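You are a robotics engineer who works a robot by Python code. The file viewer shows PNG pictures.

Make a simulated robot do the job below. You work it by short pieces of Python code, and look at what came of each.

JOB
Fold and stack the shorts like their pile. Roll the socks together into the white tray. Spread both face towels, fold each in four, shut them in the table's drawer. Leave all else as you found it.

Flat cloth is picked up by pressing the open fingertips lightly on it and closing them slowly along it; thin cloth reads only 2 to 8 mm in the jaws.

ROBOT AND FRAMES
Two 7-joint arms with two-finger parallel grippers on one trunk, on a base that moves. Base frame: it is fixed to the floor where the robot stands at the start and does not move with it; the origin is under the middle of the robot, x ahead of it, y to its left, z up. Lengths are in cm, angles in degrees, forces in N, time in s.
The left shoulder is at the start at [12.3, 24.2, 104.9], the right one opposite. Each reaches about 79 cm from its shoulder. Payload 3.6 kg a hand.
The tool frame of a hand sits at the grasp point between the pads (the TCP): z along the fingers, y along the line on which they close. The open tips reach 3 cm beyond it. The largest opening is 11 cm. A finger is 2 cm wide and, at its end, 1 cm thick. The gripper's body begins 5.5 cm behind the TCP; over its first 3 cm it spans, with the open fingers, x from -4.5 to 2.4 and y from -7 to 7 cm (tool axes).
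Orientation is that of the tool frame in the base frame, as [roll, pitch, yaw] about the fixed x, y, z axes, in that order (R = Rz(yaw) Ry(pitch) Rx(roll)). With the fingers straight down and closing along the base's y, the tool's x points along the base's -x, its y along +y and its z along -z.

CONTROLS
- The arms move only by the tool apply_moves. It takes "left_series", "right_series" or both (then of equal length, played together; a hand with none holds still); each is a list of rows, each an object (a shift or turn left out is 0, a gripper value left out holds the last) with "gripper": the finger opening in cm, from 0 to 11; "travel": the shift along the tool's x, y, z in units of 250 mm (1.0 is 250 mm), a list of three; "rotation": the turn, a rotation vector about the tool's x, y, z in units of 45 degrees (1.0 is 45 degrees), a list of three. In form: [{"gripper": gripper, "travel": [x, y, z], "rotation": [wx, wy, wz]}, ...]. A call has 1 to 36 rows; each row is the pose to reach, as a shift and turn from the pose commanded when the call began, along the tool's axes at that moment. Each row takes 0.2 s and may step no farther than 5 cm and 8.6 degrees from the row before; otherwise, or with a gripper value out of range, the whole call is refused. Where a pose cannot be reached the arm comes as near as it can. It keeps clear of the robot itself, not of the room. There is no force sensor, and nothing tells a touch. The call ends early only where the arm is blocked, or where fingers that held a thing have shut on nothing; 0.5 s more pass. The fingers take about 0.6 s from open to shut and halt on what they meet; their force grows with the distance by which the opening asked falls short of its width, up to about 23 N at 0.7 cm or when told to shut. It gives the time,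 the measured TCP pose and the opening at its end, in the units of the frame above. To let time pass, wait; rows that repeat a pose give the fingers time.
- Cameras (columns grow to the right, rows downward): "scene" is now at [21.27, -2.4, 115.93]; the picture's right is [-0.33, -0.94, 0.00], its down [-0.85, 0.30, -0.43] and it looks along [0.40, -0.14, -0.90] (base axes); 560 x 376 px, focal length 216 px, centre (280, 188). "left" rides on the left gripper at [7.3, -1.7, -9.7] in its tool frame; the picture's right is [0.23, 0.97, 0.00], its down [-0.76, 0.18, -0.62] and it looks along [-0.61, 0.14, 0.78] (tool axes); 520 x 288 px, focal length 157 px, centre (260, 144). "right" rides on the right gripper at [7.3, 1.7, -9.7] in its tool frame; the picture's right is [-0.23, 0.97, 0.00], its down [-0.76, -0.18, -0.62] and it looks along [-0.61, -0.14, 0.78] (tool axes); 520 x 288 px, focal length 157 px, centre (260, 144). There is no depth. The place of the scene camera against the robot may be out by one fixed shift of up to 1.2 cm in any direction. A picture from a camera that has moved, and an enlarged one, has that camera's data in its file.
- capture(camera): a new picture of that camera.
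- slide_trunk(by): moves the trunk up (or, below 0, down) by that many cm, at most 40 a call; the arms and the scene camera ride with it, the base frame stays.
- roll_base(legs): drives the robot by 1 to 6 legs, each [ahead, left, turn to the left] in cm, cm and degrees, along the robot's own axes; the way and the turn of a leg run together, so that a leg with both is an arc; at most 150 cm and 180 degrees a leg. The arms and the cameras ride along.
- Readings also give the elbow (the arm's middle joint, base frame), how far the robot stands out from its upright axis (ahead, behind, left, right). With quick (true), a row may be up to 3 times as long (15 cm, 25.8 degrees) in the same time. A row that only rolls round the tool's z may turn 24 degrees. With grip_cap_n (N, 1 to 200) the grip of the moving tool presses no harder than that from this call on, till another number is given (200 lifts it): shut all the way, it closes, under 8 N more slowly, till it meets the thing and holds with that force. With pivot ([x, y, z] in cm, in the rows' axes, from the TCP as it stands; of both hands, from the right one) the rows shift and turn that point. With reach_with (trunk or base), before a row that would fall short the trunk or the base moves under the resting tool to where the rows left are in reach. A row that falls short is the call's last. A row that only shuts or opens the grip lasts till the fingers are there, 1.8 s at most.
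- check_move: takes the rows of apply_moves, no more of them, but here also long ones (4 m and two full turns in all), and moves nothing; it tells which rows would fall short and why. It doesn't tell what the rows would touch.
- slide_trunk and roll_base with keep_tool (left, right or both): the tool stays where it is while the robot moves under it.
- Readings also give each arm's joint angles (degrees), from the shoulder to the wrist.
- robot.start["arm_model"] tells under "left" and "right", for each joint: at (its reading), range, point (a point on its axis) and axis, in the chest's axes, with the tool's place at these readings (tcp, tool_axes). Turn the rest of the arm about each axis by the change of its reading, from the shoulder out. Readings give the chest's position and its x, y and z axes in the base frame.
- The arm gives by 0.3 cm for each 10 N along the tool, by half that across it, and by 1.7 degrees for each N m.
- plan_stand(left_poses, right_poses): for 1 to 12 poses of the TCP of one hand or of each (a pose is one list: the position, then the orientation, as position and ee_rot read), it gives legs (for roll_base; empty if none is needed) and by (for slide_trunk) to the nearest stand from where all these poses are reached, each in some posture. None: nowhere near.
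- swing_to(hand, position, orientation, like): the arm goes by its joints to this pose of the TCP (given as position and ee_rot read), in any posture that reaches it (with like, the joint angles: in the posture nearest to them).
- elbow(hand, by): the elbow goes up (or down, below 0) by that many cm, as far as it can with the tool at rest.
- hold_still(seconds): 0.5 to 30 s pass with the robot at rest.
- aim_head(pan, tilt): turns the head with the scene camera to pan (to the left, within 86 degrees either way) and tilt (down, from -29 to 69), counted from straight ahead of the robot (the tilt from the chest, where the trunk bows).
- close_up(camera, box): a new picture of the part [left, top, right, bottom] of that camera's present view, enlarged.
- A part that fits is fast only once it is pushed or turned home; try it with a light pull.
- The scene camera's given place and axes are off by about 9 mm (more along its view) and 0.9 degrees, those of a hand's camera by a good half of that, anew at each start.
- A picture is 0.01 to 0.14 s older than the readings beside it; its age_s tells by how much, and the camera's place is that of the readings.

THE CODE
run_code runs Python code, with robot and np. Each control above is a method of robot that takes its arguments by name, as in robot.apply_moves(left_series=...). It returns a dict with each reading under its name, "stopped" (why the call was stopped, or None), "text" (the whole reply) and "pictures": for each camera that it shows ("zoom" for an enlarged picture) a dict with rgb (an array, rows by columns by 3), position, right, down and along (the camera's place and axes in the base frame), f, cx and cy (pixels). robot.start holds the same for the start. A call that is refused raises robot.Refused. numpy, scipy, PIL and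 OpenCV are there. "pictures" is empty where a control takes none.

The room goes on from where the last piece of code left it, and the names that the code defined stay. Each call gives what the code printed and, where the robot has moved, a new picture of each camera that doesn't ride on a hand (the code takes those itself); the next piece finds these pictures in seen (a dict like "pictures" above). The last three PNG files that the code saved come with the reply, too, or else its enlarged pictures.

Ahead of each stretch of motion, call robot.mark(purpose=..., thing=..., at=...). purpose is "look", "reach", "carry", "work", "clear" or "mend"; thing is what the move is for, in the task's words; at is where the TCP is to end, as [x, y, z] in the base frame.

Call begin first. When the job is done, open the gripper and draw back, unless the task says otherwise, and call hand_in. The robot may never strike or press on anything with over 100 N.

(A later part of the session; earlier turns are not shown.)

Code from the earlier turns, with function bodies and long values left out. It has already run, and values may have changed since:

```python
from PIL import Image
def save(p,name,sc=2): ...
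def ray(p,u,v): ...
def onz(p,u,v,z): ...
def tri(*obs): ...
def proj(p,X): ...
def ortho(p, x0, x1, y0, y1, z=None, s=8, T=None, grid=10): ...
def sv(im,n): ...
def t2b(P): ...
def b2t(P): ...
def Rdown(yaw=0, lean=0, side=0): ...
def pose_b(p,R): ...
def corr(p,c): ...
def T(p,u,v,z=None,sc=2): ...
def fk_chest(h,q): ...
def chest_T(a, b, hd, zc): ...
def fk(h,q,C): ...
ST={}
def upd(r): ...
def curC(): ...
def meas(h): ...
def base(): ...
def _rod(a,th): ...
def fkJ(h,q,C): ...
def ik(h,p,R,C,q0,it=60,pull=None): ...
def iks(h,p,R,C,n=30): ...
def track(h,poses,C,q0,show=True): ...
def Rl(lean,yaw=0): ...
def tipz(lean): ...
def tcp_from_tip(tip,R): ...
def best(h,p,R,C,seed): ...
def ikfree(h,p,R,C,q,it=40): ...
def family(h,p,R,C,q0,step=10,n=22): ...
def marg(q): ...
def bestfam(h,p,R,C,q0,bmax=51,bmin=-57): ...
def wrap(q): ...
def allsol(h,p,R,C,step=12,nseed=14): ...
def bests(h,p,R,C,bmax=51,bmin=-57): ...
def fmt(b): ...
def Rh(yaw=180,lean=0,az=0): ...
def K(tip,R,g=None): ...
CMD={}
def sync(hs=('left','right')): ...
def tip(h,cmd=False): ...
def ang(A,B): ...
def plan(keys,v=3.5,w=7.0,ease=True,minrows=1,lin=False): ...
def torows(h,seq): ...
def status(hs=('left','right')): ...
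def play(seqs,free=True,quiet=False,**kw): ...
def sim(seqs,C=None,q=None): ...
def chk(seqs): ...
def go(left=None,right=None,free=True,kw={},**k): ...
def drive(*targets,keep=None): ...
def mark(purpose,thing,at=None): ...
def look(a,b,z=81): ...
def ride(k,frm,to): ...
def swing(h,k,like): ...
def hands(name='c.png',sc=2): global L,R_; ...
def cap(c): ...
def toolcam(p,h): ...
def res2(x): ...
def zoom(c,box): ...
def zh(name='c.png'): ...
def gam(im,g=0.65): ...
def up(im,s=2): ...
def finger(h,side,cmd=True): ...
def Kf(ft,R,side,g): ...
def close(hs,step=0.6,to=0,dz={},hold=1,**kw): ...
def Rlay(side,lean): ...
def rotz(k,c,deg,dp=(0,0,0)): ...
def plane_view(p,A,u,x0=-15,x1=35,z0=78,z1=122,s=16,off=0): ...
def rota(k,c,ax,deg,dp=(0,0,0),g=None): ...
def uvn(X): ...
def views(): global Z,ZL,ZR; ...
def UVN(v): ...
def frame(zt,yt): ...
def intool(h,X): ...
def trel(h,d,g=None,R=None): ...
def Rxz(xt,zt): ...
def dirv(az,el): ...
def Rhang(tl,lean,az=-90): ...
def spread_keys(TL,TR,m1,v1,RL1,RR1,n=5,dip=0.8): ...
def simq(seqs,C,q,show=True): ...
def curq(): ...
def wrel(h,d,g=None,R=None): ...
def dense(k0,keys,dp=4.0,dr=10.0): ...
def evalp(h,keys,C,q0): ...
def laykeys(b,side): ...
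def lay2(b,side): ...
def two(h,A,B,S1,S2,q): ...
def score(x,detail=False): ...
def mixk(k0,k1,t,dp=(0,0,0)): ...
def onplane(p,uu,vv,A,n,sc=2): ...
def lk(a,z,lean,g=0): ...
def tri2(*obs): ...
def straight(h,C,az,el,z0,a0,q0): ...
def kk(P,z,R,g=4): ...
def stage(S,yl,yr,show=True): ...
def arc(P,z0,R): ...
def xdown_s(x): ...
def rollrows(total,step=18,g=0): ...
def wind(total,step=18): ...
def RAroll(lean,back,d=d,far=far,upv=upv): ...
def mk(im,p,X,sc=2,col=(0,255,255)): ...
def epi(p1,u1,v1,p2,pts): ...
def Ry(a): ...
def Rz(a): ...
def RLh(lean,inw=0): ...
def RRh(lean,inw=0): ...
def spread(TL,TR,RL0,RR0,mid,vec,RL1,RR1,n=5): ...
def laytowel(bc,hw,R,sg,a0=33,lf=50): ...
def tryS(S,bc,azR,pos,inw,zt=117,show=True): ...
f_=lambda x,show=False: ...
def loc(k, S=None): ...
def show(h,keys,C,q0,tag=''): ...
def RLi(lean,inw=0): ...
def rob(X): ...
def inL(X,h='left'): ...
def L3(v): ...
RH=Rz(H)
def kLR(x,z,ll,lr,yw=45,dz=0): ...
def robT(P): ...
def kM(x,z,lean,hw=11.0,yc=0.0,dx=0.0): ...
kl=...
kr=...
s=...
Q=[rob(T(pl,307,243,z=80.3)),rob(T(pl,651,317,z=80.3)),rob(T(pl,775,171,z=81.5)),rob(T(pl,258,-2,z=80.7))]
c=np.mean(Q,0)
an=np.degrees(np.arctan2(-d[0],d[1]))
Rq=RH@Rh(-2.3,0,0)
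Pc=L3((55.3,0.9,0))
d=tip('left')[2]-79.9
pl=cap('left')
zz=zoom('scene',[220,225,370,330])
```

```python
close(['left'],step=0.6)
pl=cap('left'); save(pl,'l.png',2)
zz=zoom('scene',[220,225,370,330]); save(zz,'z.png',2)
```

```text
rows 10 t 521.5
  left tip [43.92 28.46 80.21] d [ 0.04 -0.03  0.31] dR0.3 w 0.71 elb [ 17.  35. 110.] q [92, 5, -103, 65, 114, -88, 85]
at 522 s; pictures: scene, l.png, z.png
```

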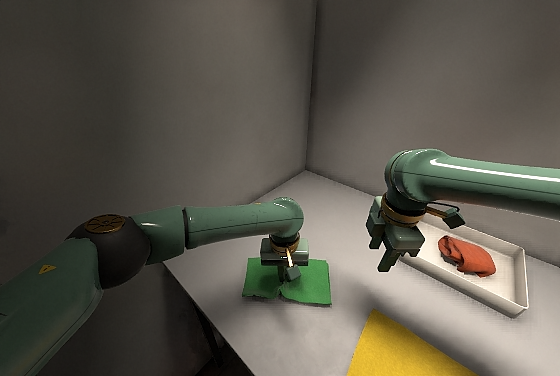

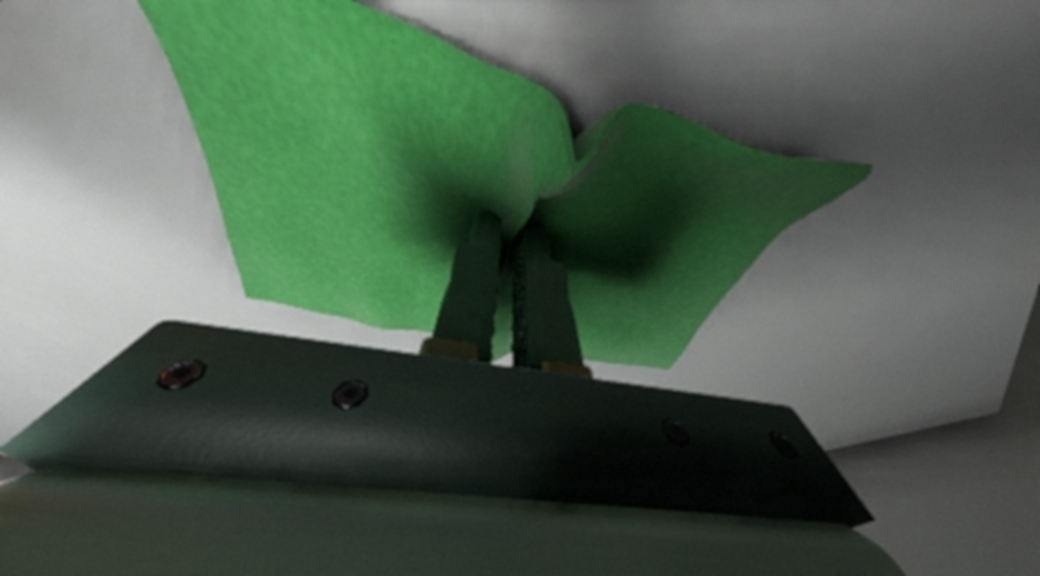

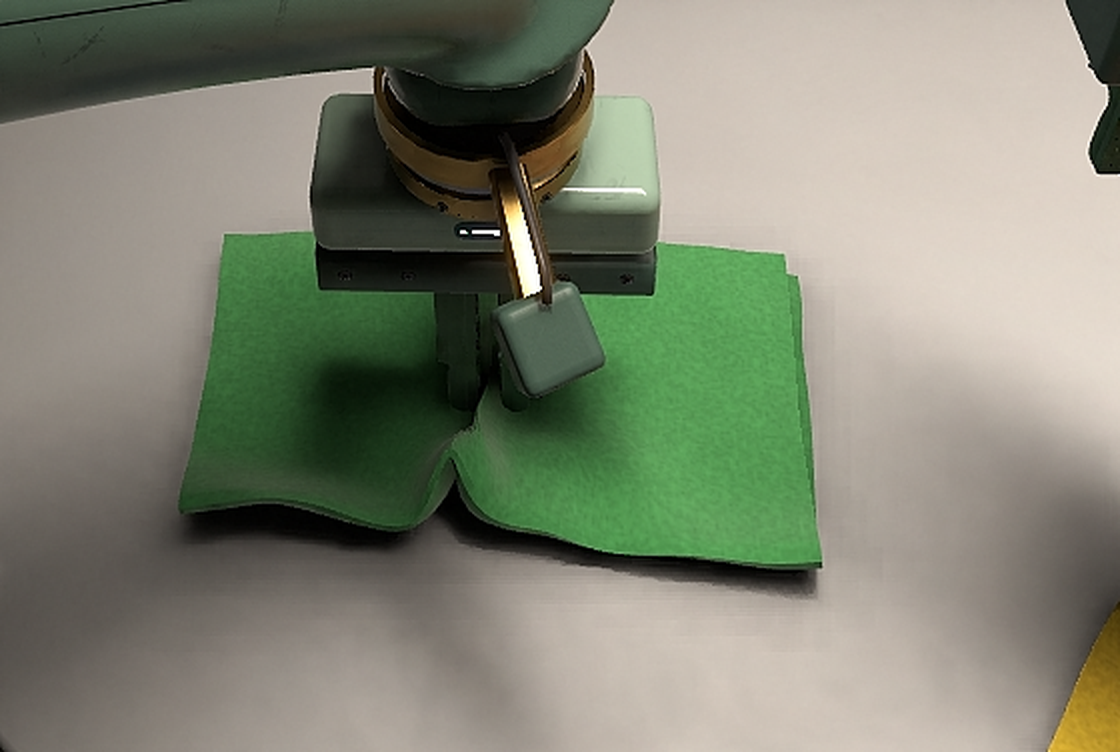

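```python
mark('work','green face towel',(Pc[0],Pc[1],98))
go(left=[kk(Pc,95,Rq,0)],v=2.2)
pl=cap('left'); save(pl,'l.png',2)
zz=zoom('scene',[220,195,370,300]); save(zz,'z.png',2)
zr=zoom('right',[180,60,380,200]); save(zr,'zr.png',2)
```

```text
rows 9 t 523.7
  left tip [43.79 28.46 95.  ] d [-0.08 -0.03  0.  ] dR0.2 w 0.48 elb [ 16.  36. 119.] q [108, 8, -98, 71, 132, -103, 93]
at 524 s; pictures: scene, l.png, z.png, zr.png
```

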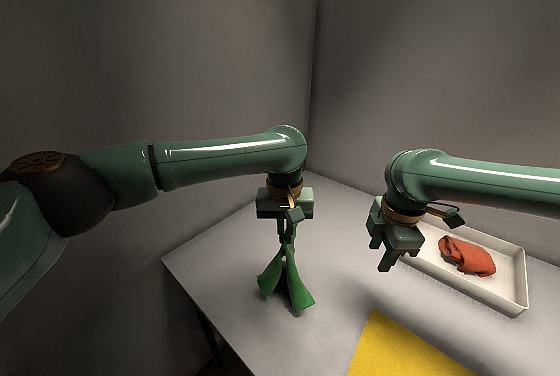

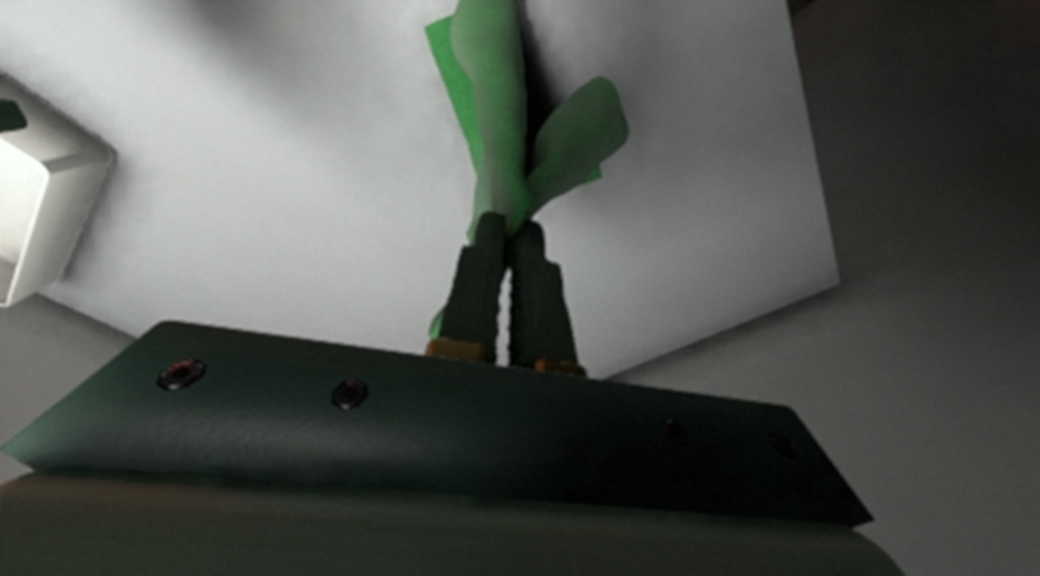

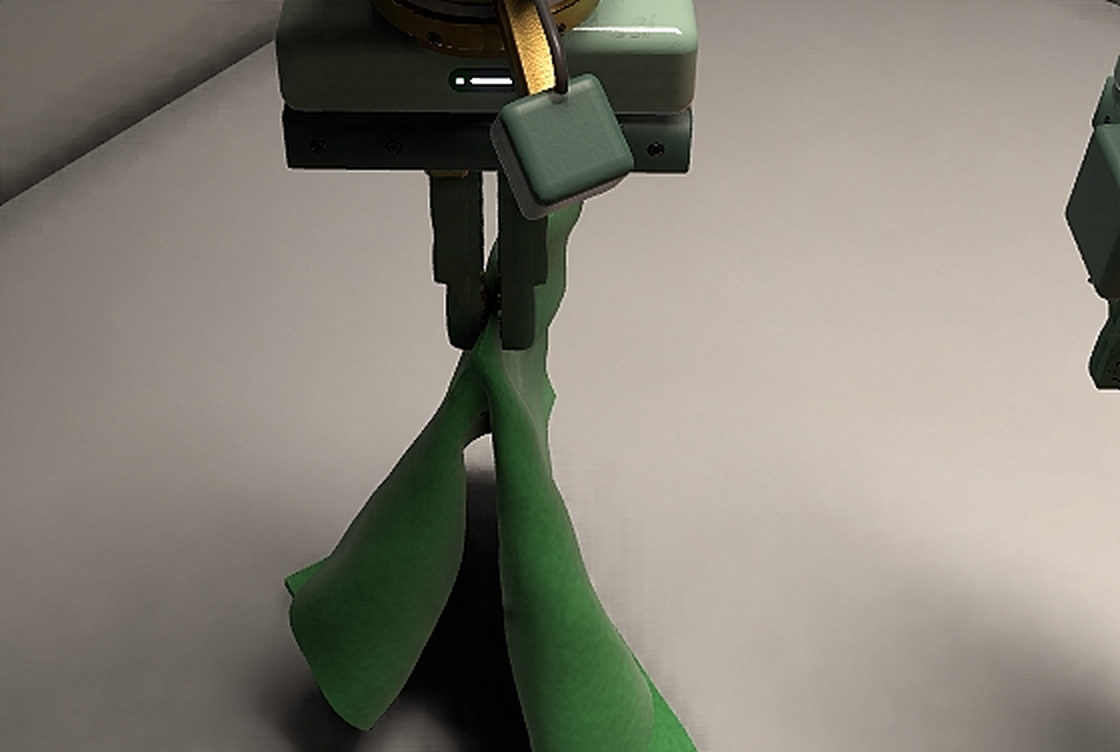

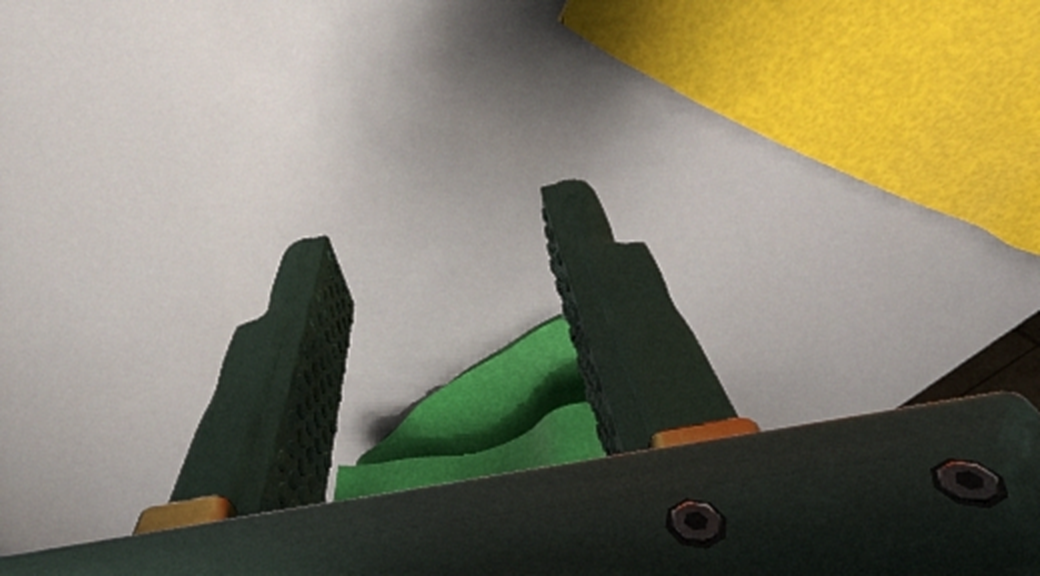

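```python
zz=zoom('scene',[210,205,370,325]); save(zz,'z.png',2)
zl=zoom('left',[150,0,370,150]); save(zl,'zl.png',2)
pr=cap('right'); save(pr,'r.png',2)
```

```text
at 524 s; pictures: z.png, zl.png, r.png
```

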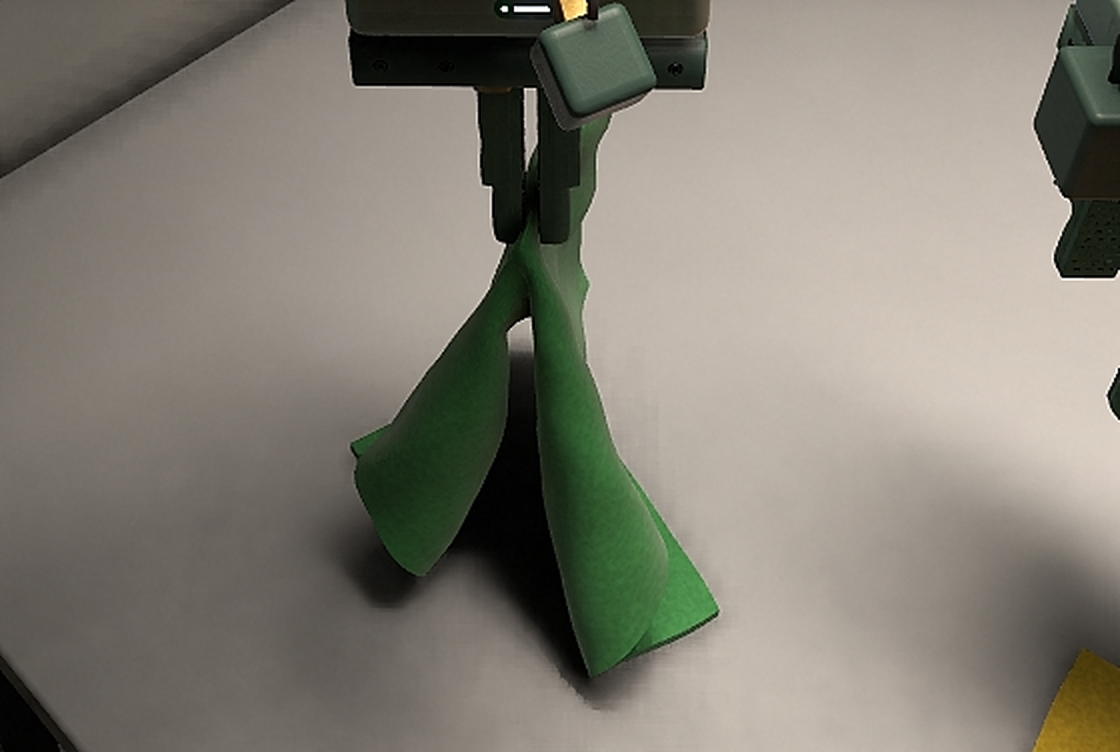

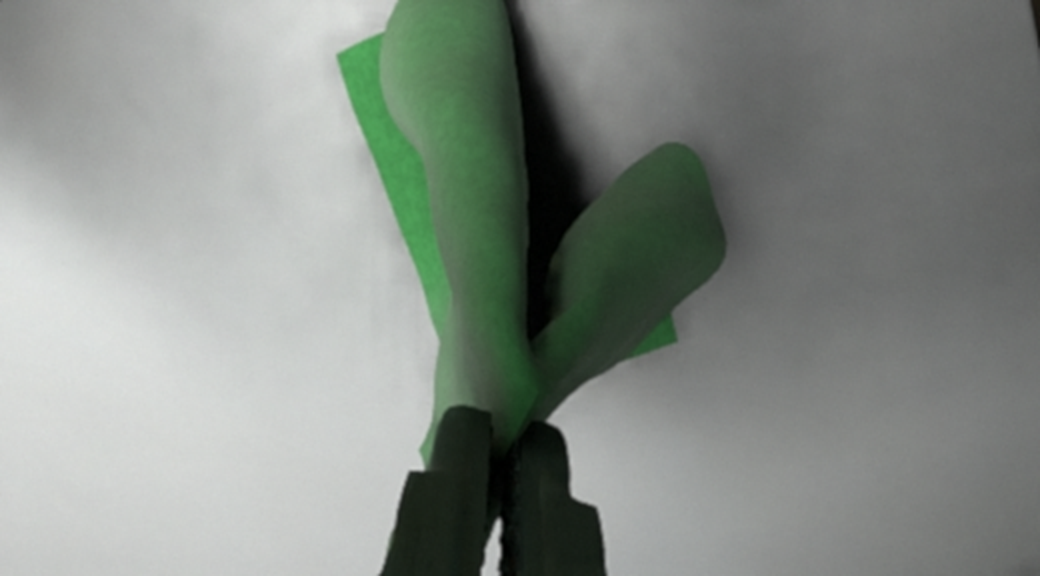

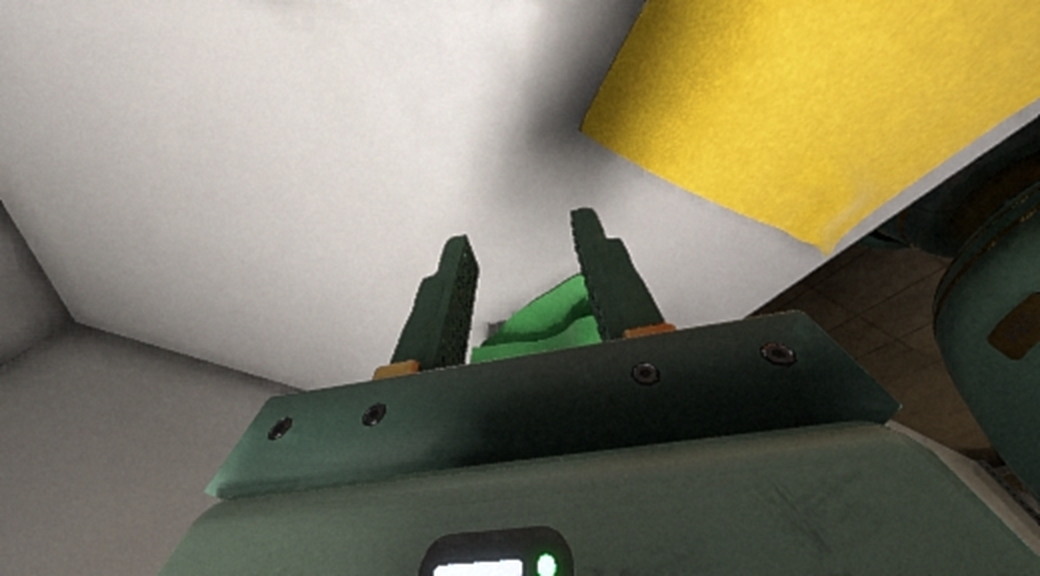

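```python
Ph=L3((56,4,0))
k=kk(Ph,115,RH@Rh(-2.3,10,-20),0)
s=plan(dict(left=[k]),v=3); sim(s); chk(s)
mark('mend','green face towel',k[0])
play(s)
zz=zoom('scene',[190,140,370,290]); save(zz,'z.png',2)
pl=cap('left'); save(pl,'l.png',2)
```

```text
left 0 [44. 29. 99.] [ 109.    8.  -98.   72.  132. -104.   93.] err0.0 elb [ 16.  37. 119.]
   left 1 [ 43.  29. 101.] [ 111.    9.  -97.   73.  134. -105.   94.] err0.0 elb [ 15.  37. 121.]
   left 2 [ 43.  29. 104.] [ 114.   10.  -96.   74.  136. -106.   95.] err0.0 elb [ 14.  37. 122.]
   left 4 [ 43.  30. 109.] [ 120.   12.  -95.   74.  140. -110.   95.] err0.0 elb [ 13.  37. 125.]
   left 5 [ 42.  30. 112.] [ 122.   12.  -94.   74.  142. -111.   95.] err0.0 elb [ 13.  37. 127.]
   left 6 [ 42.  31. 115.] [ 125.   13.  -93.   72.  144. -113.   95.] err0.0 elb [ 12.  37. 128.]
   left 8 [ 42.  31. 118.] [ 128.   13.  -93.   70.  147. -116.   95.] err0.0 elb [ 11.  36. 129.]
   left max elbow b 37 min 36, minz 119 maxerr 0.0 minmarg 17
every row is in reach
rows 9 t 526.6
  left tip [ 42.36  31.19 115.07] d [ 0.03 -0.11  0.08] dR0.4 w 0.48 elb [ 12.  36. 130.] q [128, 12, -93, 70, 147, -116, 95]
at 527 s; pictures: scene, z.png, l.png
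```

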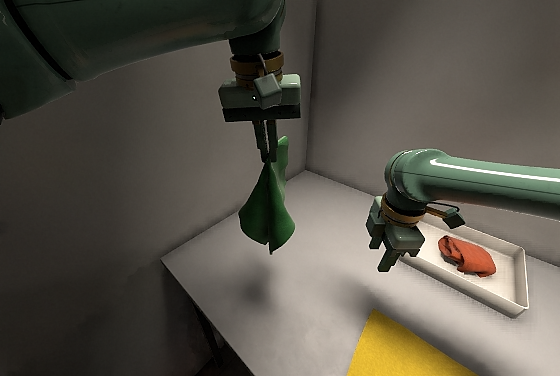

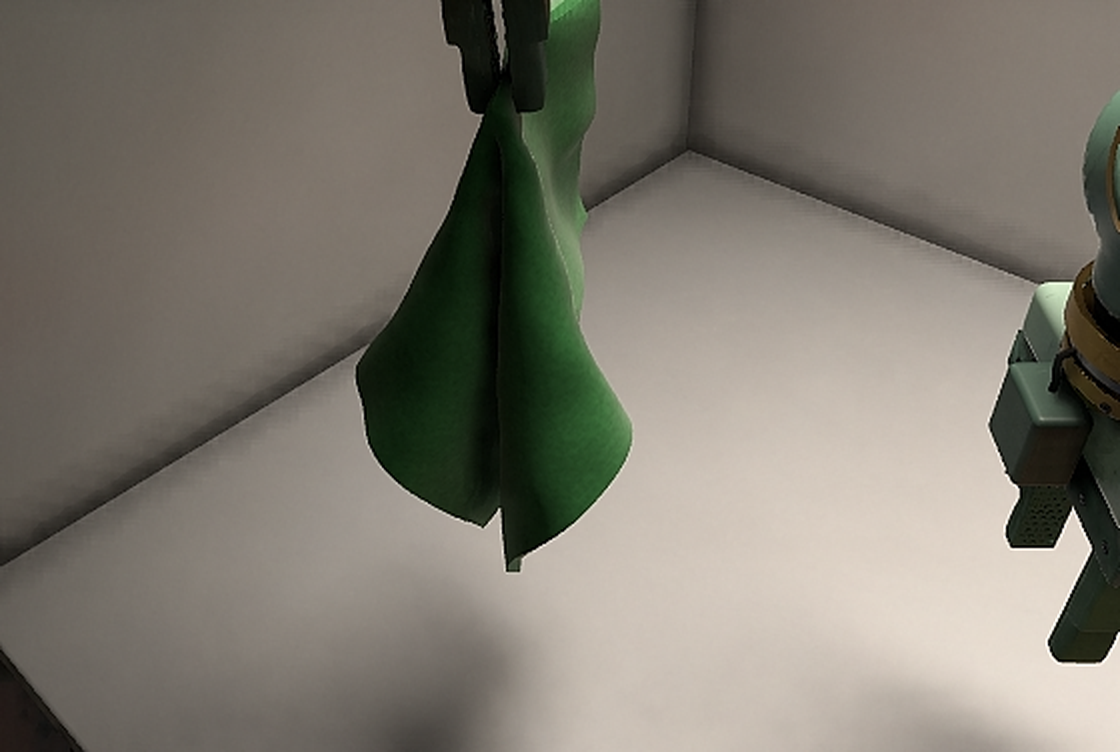

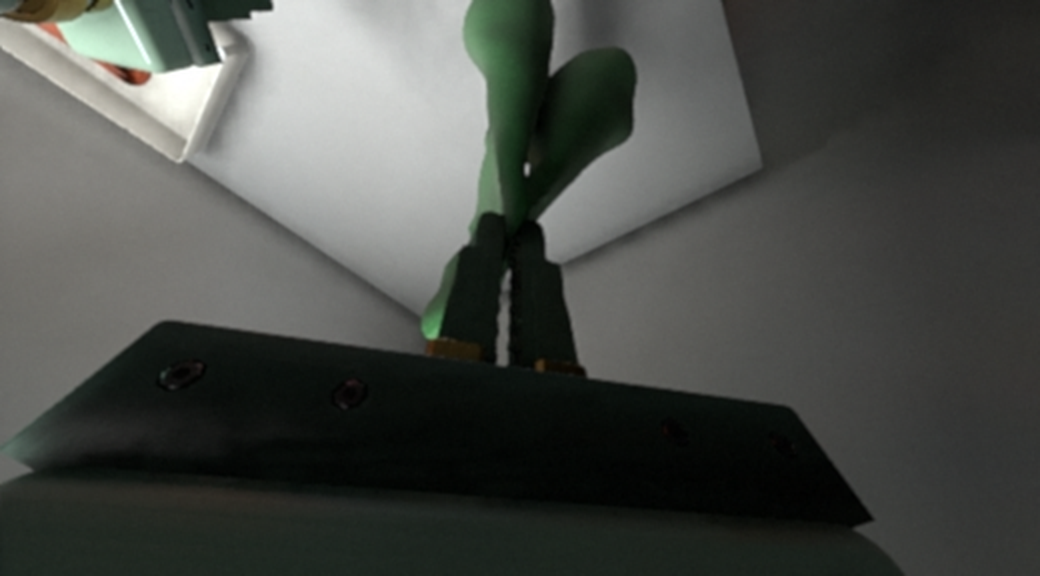

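```python
qL=ST['left_joint angles']; qR=ST['right_joint angles']
kl=[K(L3((57,5,114.5)),RH@Rh(-70,12,-20),0),K(L3((58,5,114)),RH@Rh(-140,12,-20),0)]
Rg=RH@Rxz([0,0,-1],dirv(32,0))
kr=[K(L3((49,-15,99)),RH@Ry(42)@Rh(75,22,90),4.5),K(L3((45,-4.5,103)),Rg,4.5)]
s=plan(dict(left=kl,right=kr),v=3,w=8); sim(s); chk(s); print(len(s['left']))
```

```text
left 0 [ 42.  31. 118.] [ 128.   12.  -92.   70.  147. -117.   93.] err0.0 elb [ 12.  36. 129.]
   left 3 [ 42.  32. 118.] [ 124.   13.  -87.   71.  144. -121.   74.] err0.0 elb [ 12.  37. 128.]
   left 6 [ 42.  32. 118.] [ 120.   14.  -80.   71.  141. -126.   53.] err0.0 elb [ 12.  38. 126.]
   left 9 [ 42.  33. 117.] [ 116.   14.  -74.   72.  139. -131.   33.] err0.0 elb [ 13.  38. 124.]
   left 12 [ 42.  33. 117.] [ 112.   12.  -68.   71.  138. -137.   12.] err0.0 elb [ 13.  38. 123.]
   left 15 [ 42.  33. 117.] [ 109.   11.  -62.   70.  137. -144.   -7.] err0.0 elb [ 14.  37. 121.]
   left 18 [ 43.  33. 117.] [ 107.    9.  -58.   69.  137. -150.  -22.] err0.0 elb [ 15.  37. 120.]
   left max elbow b 38 min 36, minz 120 maxerr 0.0 minmarg 14
   right 0 [55. 10. 97.] [109.  44. -99. 104. 120. -97.   1.] err0.0 elb [ 56. -20. 118.]
   right 3 [53. 10. 99.] [107.  51. -95. 117. 106. -86.   5.] err0.0 elb [ 56. -24. 117.]
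   right 6 [ 51.  10. 100.] [103.  58. -91. 129.  89. -75.  12.] err0.0 elb [ 56. -28. 116.]
   right 9 [ 48.  10. 101.] [ 96.  63. -88. 139.  66. -66.  25.] err0.0 elb [ 55. -30. 114.]
   right 12 [ 45.  11. 102.] [ 84.  64. -84. 141.  42. -52.  45.] err1.5 elb [ 55. -31. 111.]
   right 15 [ 42.  13. 103.] [ 60.  56. -73. 141.   5. -51.  74.] err2.7 elb [ 53. -30. 103.]
   right 18 [ 39.  15. 103.] [ 55.  45. -80. 141. -17. -67.  99.] err2.0 elb [ 51. -25.  98.]
   right max elbow b -20 min -31, minz 98 maxerr 2.7 minmarg 3
right hand would fall short: row 13, 14, 15, 16, 17, 18, 19, 20 (row 13: joint 4 at its end (1 is at the shoulder); short by 0.9 cm and 5.0 degrees; the last pose is in reach with the trunk moved by 5.0 cm; with reach_with the robot looks for a place from which the rows are in reach)
19
at 528 s; pictures: scene
```

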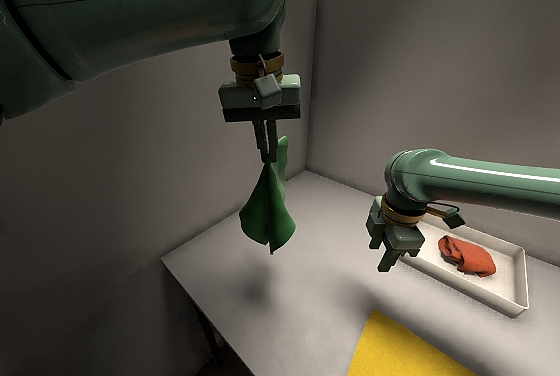

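```python
kl=[K(L3((61,6,112.5)),RH@Rh(-70,14,-25),0),K(L3((64,6,110)),RH@Rh(-140,16,-35),0)]
kr=[K(L3((54,-13,97)),RH@Ry(42)@Rh(75,22,90),4.5),K(L3((51,-3,99.5)),Rg,4.5)]
s=plan(dict(left=kl,right=kr),v=3,w=8); sim(s); chk(s); print(len(s['left']))
```

```text
left 0 [ 42.  31. 118.] [ 128.   12.  -92.   69.  146. -117.   92.] err0.0 elb [ 12.  36. 129.]
   left 3 [ 43.  33. 117.] [ 122.   13.  -86.   68.  140. -120.   70.] err0.0 elb [ 12.  37. 127.]
   left 6 [ 43.  35. 116.] [ 117.   13.  -79.   67.  134. -123.   46.] err0.0 elb [ 13.  38. 124.]
   left 9 [ 44.  36. 115.] [ 112.   13.  -72.   65.  129. -125.   22.] err0.0 elb [ 13.  38. 122.]
   left 12 [ 45.  37. 114.] [ 108.   12.  -66.   63.  124. -128.   -3.] err0.0 elb [ 14.  38. 120.]
   left 15 [ 46.  38. 113.] [ 104.   10.  -60.   61.  120. -130.  -28.] err0.0 elb [ 15.  38. 119.]
   left 18 [ 46.  38. 113.] [ 102.    8.  -56.   59.  117. -131.  -47.] err0.0 elb [ 15.  37. 118.]
   left max elbow b 38 min 36, minz 118 maxerr 0.0 minmarg 18
   right 0 [55. 11. 97.] [108.  43. -99. 104. 119. -97.   0.] err0.0 elb [ 56. -20. 118.]
   right 3 [54. 12. 98.] [105.  48. -94. 112. 105. -85.   3.] err0.0 elb [ 56. -22. 117.]
   right 6 [53. 14. 99.] [100.  52. -91. 120.  87. -73.   9.] err0.0 elb [ 56. -25. 115.]
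   right 9 [51. 15. 99.] [ 92.  54. -88. 127.  64. -63.  21.] err0.0 elb [ 56. -26. 112.]
   right 12 [49. 17. 99.] [ 77.  55. -80. 131.  38. -53.  44.] err0.0 elb [ 55. -27. 108.]
   right 15 [45. 19. 99.] [ 57.  48. -69. 132.   9. -52.  68.] err0.0 elb [ 52. -26. 100.]
   right 18 [ 42.  20. 100.] [ 42.  38. -62. 131. -12. -53.  81.] err0.0 elb [ 48. -25.  94.]
   right max elbow b -20 min -27, minz 94 maxerr 0.0 minmarg 12
every row is in reach
19
at 528 s; pictures: scene
```

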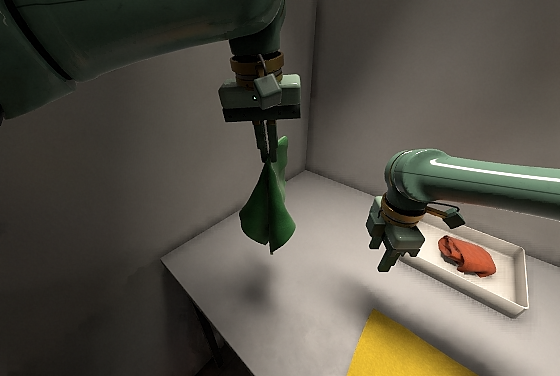

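```python
def Rair(az,el): 
    z_=dirv(az,el); x_=np.array([0,0,-1.])-z_*(-z_[2]); x_/=np.linalg.norm(x_); return Rxz(x_,z_)
print(dirv(0,-15))
for az,el,zt in ((30,-15,104),(22,-15,104),(22,-20,104)):
    Rg=RH@Rair(az,el)
    kl=[K(L3((61,6,114)),RH@Rh(-70,14,-25),0),K(L3((64,5,113)),RH@Rh(-148,16,-35),0)]
    kr=[K(L3((55,-12,100)),RH@Ry(40)@Rh(75,10,90),4.5),K(L3((51.5,-1.5,zt)),Rg,4.5)]
    s=plan(dict(left=kl,right=kr),v=3,w=8); print(az,el); sim(dict(right=s['right']))
```

```text
[ 0.97  0.   -0.26]
30 -15
   right 0 [55. 11. 97.] [109.  43. -99. 104. 120. -98.   1.] err0.0 elb [ 56. -20. 118.]
   right 3 [54. 13. 99.] [109.  44. -97. 110. 108. -90.   8.] err0.0 elb [ 56. -20. 118.]
   right 6 [ 52.  15. 101.] [108.  44. -95. 117.  93. -85.  20.] err0.0 elb [ 56. -20. 118.]
   right 9 [ 51.  17. 102.] [106.  44. -94. 123.  78. -82.  35.] err0.0 elb [ 56. -20. 117.]
   right 12 [ 48.  19. 104.] [100.  45. -89. 127.  65. -75.  52.] err0.0 elb [ 56. -21. 115.]
   right 15 [ 45.  20. 104.] [ 91.  43. -85. 132.  48. -75.  74.] err0.0 elb [ 56. -20. 111.]
   right 19 [ 42.  21. 105.] [ 78.  37. -80. 136.  29. -82.  97.] err0.0 elb [ 55. -17. 106.]
   right max elbow b -17 min -21, minz 106 maxerr 0.0 minmarg 8
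22 -15
   right 0 [55. 11. 97.] [109.  43. -99. 104. 120. -98.   1.] err0.0 elb [ 56. -20. 118.]
   right 3 [54. 13. 99.] [109.  44. -97. 110. 108. -90.   8.] err0.0 elb [ 56. -20. 118.]
   right 6 [ 52.  15. 101.] [108.  44. -95. 117.  93. -85.  20.] err0.0 elb [ 56. -20. 118.]
   right 9 [ 51.  17. 102.] [106.  43. -94. 124.  77. -83.  36.] err0.0 elb [ 56. -20. 117.]
   right 12 [ 48.  19. 104.] [100.  43. -90. 128.  63. -79.  58.] err0.0 elb [ 56. -20. 115.]
   right 15 [ 45.  20. 104.] [ 92.  40. -86. 133.  48. -85.  83.] err0.0 elb [ 56. -18. 112.]
   right 19 [ 41.  22. 105.] [ 80.  31. -83. 135.  32. -99. 109.] err0.0 elb [ 54. -14. 106.]
   right max elbow b -14 min -20, minz 106 maxerr 0.0 minmarg 9
22 -20
   right 0 [55. 11. 97.] [109.  43. -99. 104. 120. -98.   1.] err0.0 elb [ 56. -20. 118.]
   right 3 [54. 13. 99.] [109.  44. -97. 110. 108. -90.   8.] err0.0 elb [ 56. -20. 118.]
   right 6 [ 52.  15. 101.] [108.  44. -95. 117.  93. -85.  20.] err0.0 elb [ 56. -20. 118.]
   right 9 [ 51.  17. 103.] [106.  43. -94. 123.  78. -83.  36.] err0.0 elb [ 56. -20. 117.]
   right 12 [ 48.  19. 104.] [102.  43. -90. 127.  67. -81.  58.] err0.0 elb [ 56. -19. 116.]
   right 15 [ 45.  20. 104.] [ 95.  39. -87. 132.  54. -86.  83.] err0.0 elb [ 56. -17. 113.]
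   right 19 [ 41.  22. 105.] [  86.   31.  -84.  135.   42. -100.  111.] err0.0 elb [ 55. -14. 108.]
   right max elbow b -14 min -20, minz 108 maxerr 0.0 minmarg 9
at 528 s; pictures: none, as the robot has not moved
```

```python
Rg=RH@Rair(30,-15)
kl=[K(L3((61,6,114)),RH@Rh(-70,14,-25),0),K(L3((64.5,5,113)),RH@Rh(-142,16,-35),0)]
kr=[K(L3((55,-12,100)),RH@Ry(40)@Rh(75,10,90),4.5),K(L3((52,-3,104)),Rg,4.5)]
s=plan(dict(left=kl,right=kr),v=3,w=8); chk(s)
mark('mend','green face towel',kr[-1][0])
play(s)
zz=zoom('scene',[200,130,380,270]); save(zz,'z.png',2)
pr=cap('right'); Image.fromarray((255*(np.asarray(pr['rgb'])/255.)**0.65).astype(np.uint8)).resize((1040,576),Image.LANCZOS).save('r.png')
```

```text
every row is in reach
rows 19 t 532.4
  left tip [ 48.12  37.64 112.99] d [ 0.04 -0.03 -0.01] dR0.5 w 0.48 elb [ 17.  35. 120.] q [107, 5, -56, 52, 118, -132, -51]
  right tip [ 43.91  23.34 103.93] d [-0.05 -0.05 -0.07] dR0.5 w 4.52 elb [ 55. -19. 106.] q [78, 40, -79, 136, 28, -79, 95]
at 533 s; pictures: scene, z.png, r.png
```

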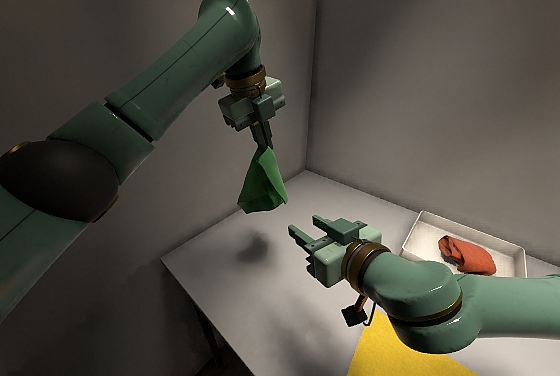

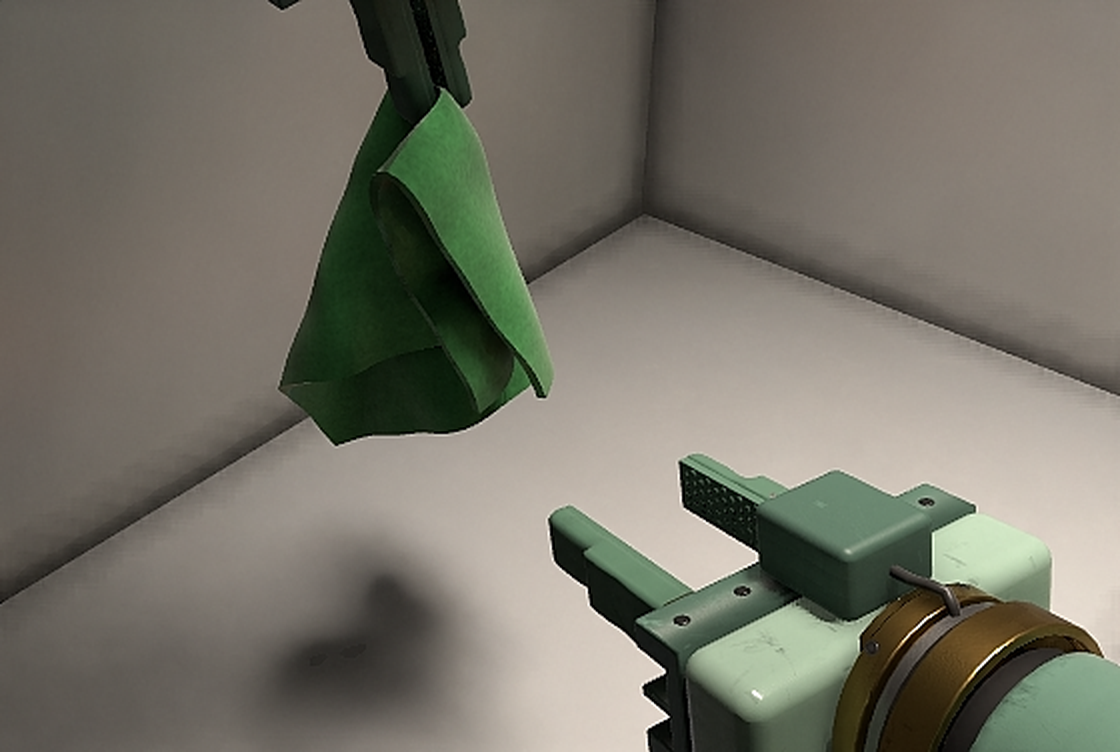

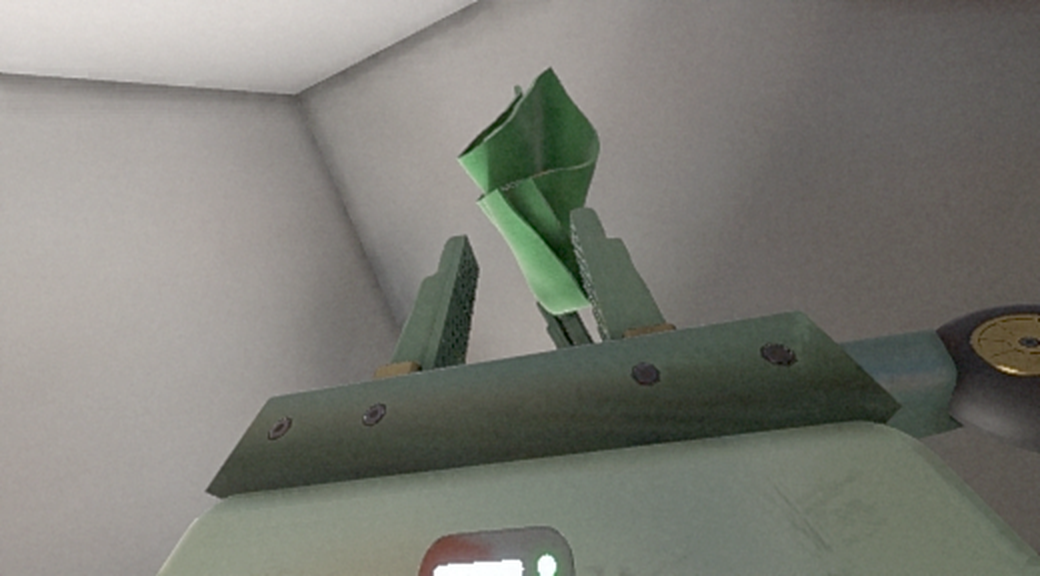

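```python
def gsave(pp,name,g=0.65):
    im=(255*(np.asarray(pp['rgb'])/255.)**g).astype(np.uint8); Image.fromarray(im).resize((im.shape[1]*2,im.shape[0]*2),Image.LANCZOS).save(name)
zz=zoom('scene',[220,140,310,220]); gsave(zz,'z.png',0.7)
zr=zoom('right',[200,25,330,170]); gsave(zr,'zr.png',0.8)
```

```text
at 534 s; pictures: z.png, zr.png
```

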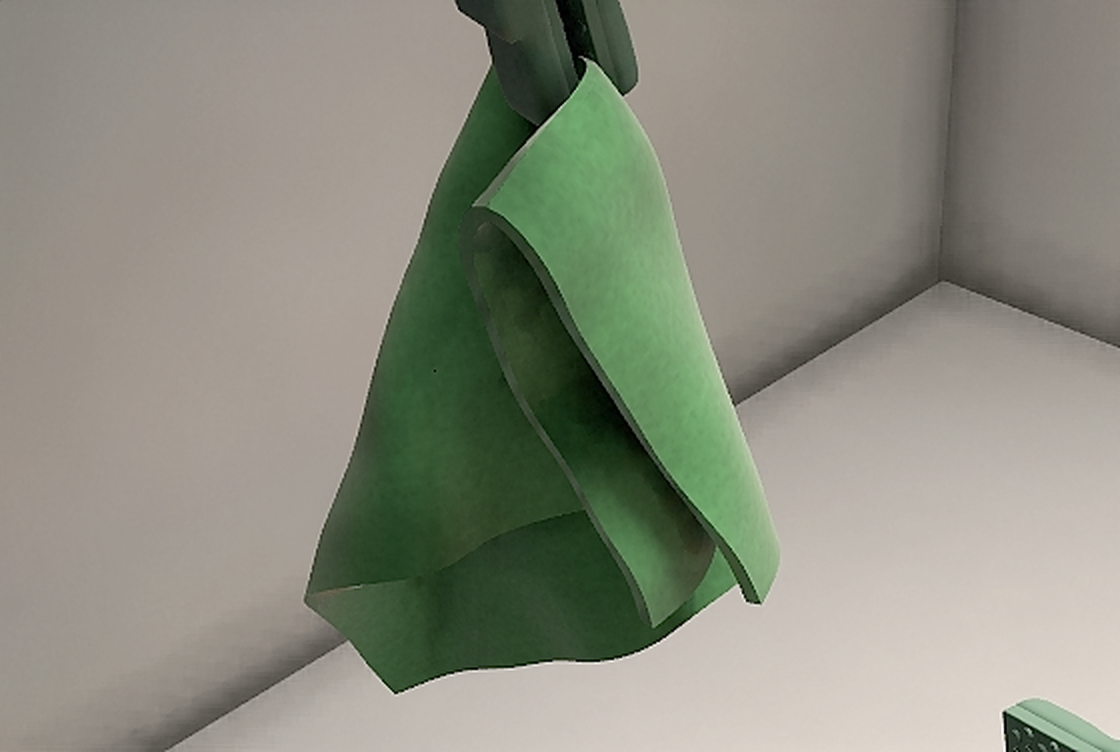

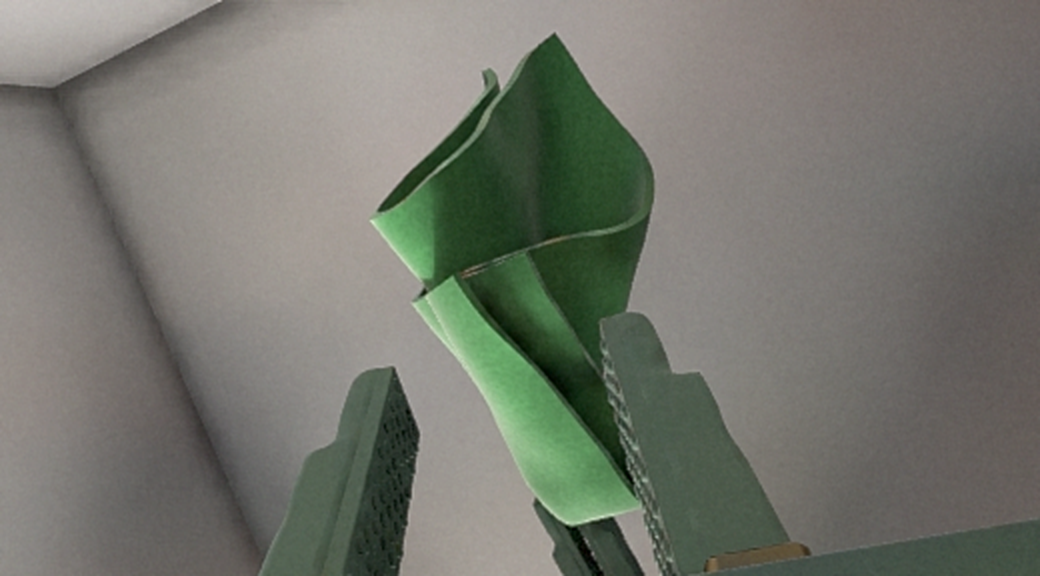

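```python
A,e=tri2((zz,753,602),(zr,456,277)); print('A',rob(A),e)
B,e=tri2((zz,651,627),(zr,527,251)); print('B',rob(B),e)
X,e=tri2((zz,397,692),(zr,555,34)); print('E2 corner',rob(X),e); E2c=X
X,e=tri2((zz,306,600),(zr,650,200)); print('lobe',rob(X),e)
edgeA=[(456+36*t,277+48*t) for t in np.linspace(0,1,30)]+[(492+143*t,325+160*t) for t in np.linspace(0,1,60)]
for u,v in ((715,540),(650,445),(560,305)):
    r=epi(zz,u,v,zr,edgeA); print('A edge',r[0],rob(r[1]))
edgeB=[(527+70*t,251+115*t) for t in np.linspace(0,1,60)]
for u,v in ((620,565),(580,495)):
    r=epi(zz,u,v,zr,edgeB); print('B edge',r[0],rob(r[1]))
X,e=tri2((zz,779,553),(zr,428,293)); print('A side',rob(X),e)
X,e=tri2((zz,712,560),(zr,465,275)); print('B side',rob(X),e)
print(rob(tip('left')))
```

```text
A [ 59.61  -0.3  102.19] [0.02 0.02]
B [ 58.91   2.16 101.96] [0.03 0.03]
E2 corner [66.    9.76 94.19] [0.16 0.16]
lobe [ 61.55  10.54 101.29] [0.6 0.6]
A edge 0.0 [ 60.16   0.62 103.7 ]
A edge 0.0 [ 60.7    2.14 106.1 ]
A edge 0.0 [ 64.24   4.49 107.8 ]
B edge 0.0 [ 57.97   2.82 104.5 ]
B edge 0.0 [ 58.2    3.68 106.3 ]
A side [ 61.06  -0.92 102.6 ] [0.05 0.05]
B side [ 61.12   0.7  102.35] [0.02 0.02]
[ 64.53   4.94 112.99]
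at 534 s; pictures: none, as the robot has not moved
```

```python
TL=tip('left'); Rrot=Rz(48); TLn=L3((63,5,113))
Bn=TLn+Rrot@(B-TL); An=TLn+Rrot@(A-TL); print(rob(Bn),rob(An))
Rg=RH@Rair(23,-12); dv=Rg[:,2]
kl=[K(TLn,Rrot@CMD['left'][1],0)]
kr=[K(Bn+[0,0,1.0]-5.5*dv,Rg,3.6)]
s=plan(dict(left=kl,right=kr),v=2,w=7); sim(s); chk(s)
mark('mend','green face towel',kr[-1][0])
play(s)
```

```text
[ 61.31  -1.04 101.97] [ 63.61  -2.16 102.2 ]
   left 0 [ 47.  37. 116.] [ 107.    5.  -57.   52.  118. -132.  -48.] err0.0 elb [ 17.  35. 120.]
   left 1 [ 47.  37. 116.] [ 107.    5.  -58.   53.  118. -131.  -42.] err0.0 elb [ 16.  35. 120.]
   left 2 [ 47.  37. 116.] [ 108.    5.  -61.   55.  118. -131.  -34.] err0.0 elb [ 16.  35. 121.]
   left 4 [ 47.  37. 116.] [ 110.    5.  -65.   56.  120. -132.  -20.] err0.0 elb [ 16.  35. 121.]
   left 5 [ 47.  36. 116.] [ 111.    5.  -67.   56.  121. -132.  -12.] err0.0 elb [ 16.  35. 122.]
   left 6 [ 47.  36. 116.] [ 112.    4.  -70.   55.  122. -132.   -5.] err0.0 elb [ 17.  35. 122.]
   left 8 [ 46.  36. 116.] [ 114.    4.  -73.   55.  124. -133.    3.] err0.0 elb [ 17.  34. 123.]
   left max elbow b 35 min 34, minz 120 maxerr 0.0 minmarg 27
   right 0 [ 43.  21. 105.] [ 78.  40. -79. 136.  28. -79.  95.] err0.0 elb [ 55. -19. 106.]
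   right 1 [ 43.  21. 105.] [ 78.  40. -79. 135.  28. -79.  95.] err0.0 elb [ 55. -19. 106.]
   right 2 [ 44.  21. 105.] [ 78.  39. -79. 134.  27. -79.  96.] err0.0 elb [ 55. -19. 105.]
   right 4 [ 45.  22. 105.] [ 77.  38. -79. 132.  26. -80.  96.] err0.0 elb [ 55. -18. 105.]
   right 5 [ 45.  23. 105.] [ 77.  37. -79. 130.  25. -81.  97.] err0.0 elb [ 55. -18. 105.]
   right 6 [ 46.  23. 105.] [ 77.  36. -78. 129.  24. -81.  97.] err0.0 elb [ 54. -17. 105.]
   right 8 [ 46.  24. 105.] [ 77.  35. -78. 128.  24. -82.  98.] err0.0 elb [ 54. -17. 105.]
   right max elbow b -17 min -19, minz 105 maxerr 0.0 minmarg 8
every row is in reach
rows 9 t 535.9
  left tip [ 46.89  36.79 113.04] d [-0.04  0.13  0.04] dR0.2 w 0.44 elb [ 17.  34. 123.] q [114, 4, -73, 55, 124, -133, 3]
  right tip [ 47.35  26.21 104.08] d [ 0.01  0.05 -0.04] dR0.1 w 3.54 elb [ 54. -17. 105.] q [77, 35, -79, 128, 23, -82, 98]
at 536 s; pictures: scene
```

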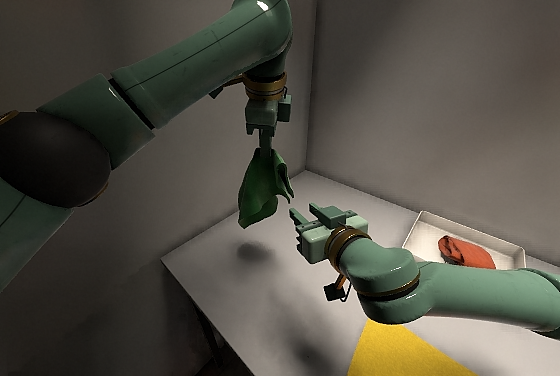

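```python
zz=zoom('scene',[225,140,345,240]); gsave(zz,'z.png',0.7)
zr=zoom('right',[190,25,340,175]); gsave(zr,'zr.png',0.8)
```

```text
at 537 s; pictures: z.png, zr.png
```

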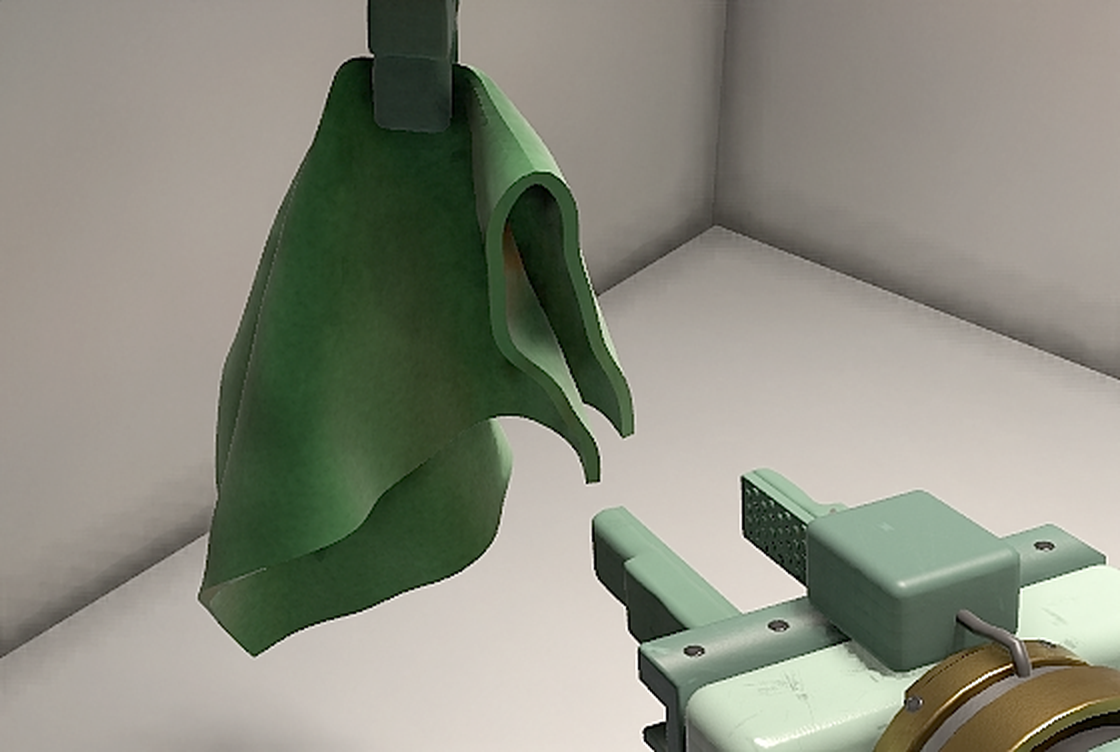

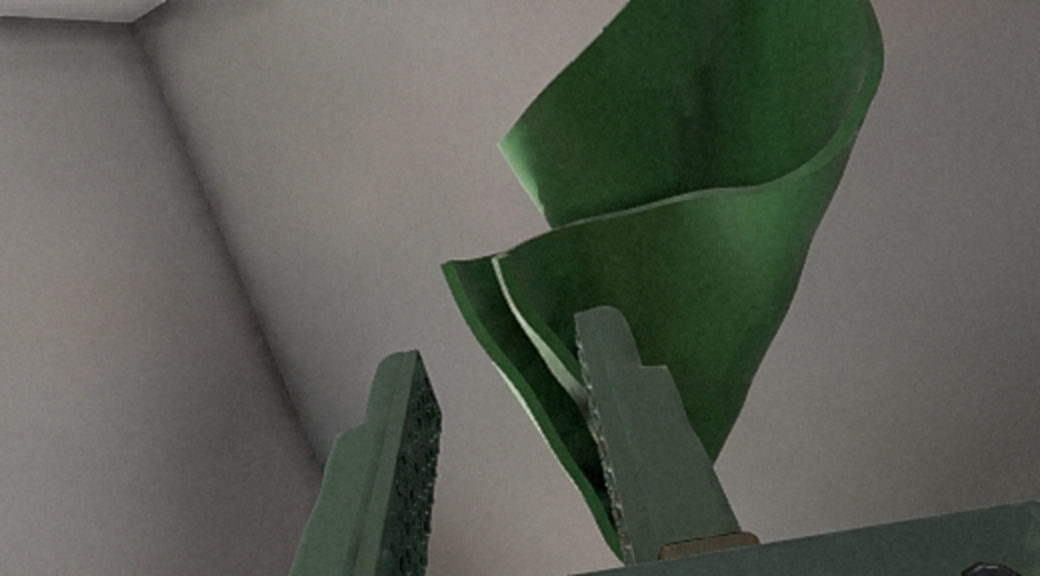

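```python
def inR(X): return inL(X,'right').round(2)
B,e=tri2((zz,592,483),(zr,497,258)); print('B',rob(B),inR(B),e)
A,e=tri2((zz,628,436),(zr,446,265)); print('A',rob(A),inR(A),e)
edgeB=[(497+10*t,258+35*t) for t in np.linspace(0,1,20)]+[(507+75*t,293+95*t) for t in np.linspace(0,1,60)]
for u,v in ((591,450),(565,402),(530,368)):
    r=epi(zz,u,v,zr,edgeB); print('B up',r[0],inR(r[1]))
edgeA=[(446+40*t,265+80*t) for t in np.linspace(0,1,40)]+[(486+110*t,345+155*t) for t in np.linspace(0,1,60)]
for u,v in ((625,395),(600,340),(575,260)):
    r=epi(zz,u,v,zr,edgeA); print('A up',r[0],inR(r[1]))
sideB=[(505+45*t,255-22*t) for t in np.linspace(0,1,40)]+[(550+210*t,231-43*t) for t in np.linspace(0,1,90)]
for u,v in ((570,445),(530,420),(490,418),(440,450)):
    r=epi(zz,u,v,zr,sideB); print('B side',r[0],inR(r[1]))
sideA=[(450+45*t,263-6*t) for t in np.linspace(0,1,40)]
for u,v in ((607,417),(585,404)):
    r=epi(zz,u,v,zr,sideA); print('A side',r[0],inR(r[1]))
```

```text
B [ 59.85  -1.31 102.1 ] [1.12 0.32 7.22] [0.15 0.15]
A [ 62.02  -2.37 102.23] [ 0.67 -1.5   8.74] [0. 0.]
B up 0.0 [0.37 0.1  7.9 ]
B up 0.0 [-0.32  0.02 10.18]
B up 0.21 [-0.82 -0.06 12.49]
A up 0.01 [-1.44 -0.79  7.27]
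A up 0.0 [-2.28 -1.19  9.79]
A up 0.07 [-4.15 -1.59 12.31]
B side 0.01 [0.58 0.4  8.82]
B side 0.01 [ 0.13  1.09 10.43]
B side 0.02 [ 0.06  2.16 11.25]
B side 0.01 [ 0.26  4.23 10.27]
A side 0.0 [ 0.29 -1.26  9.69]
A side 0.0 [ 0.04 -0.78 10.42]
at 537 s; pictures: none, as the robot has not moved
```

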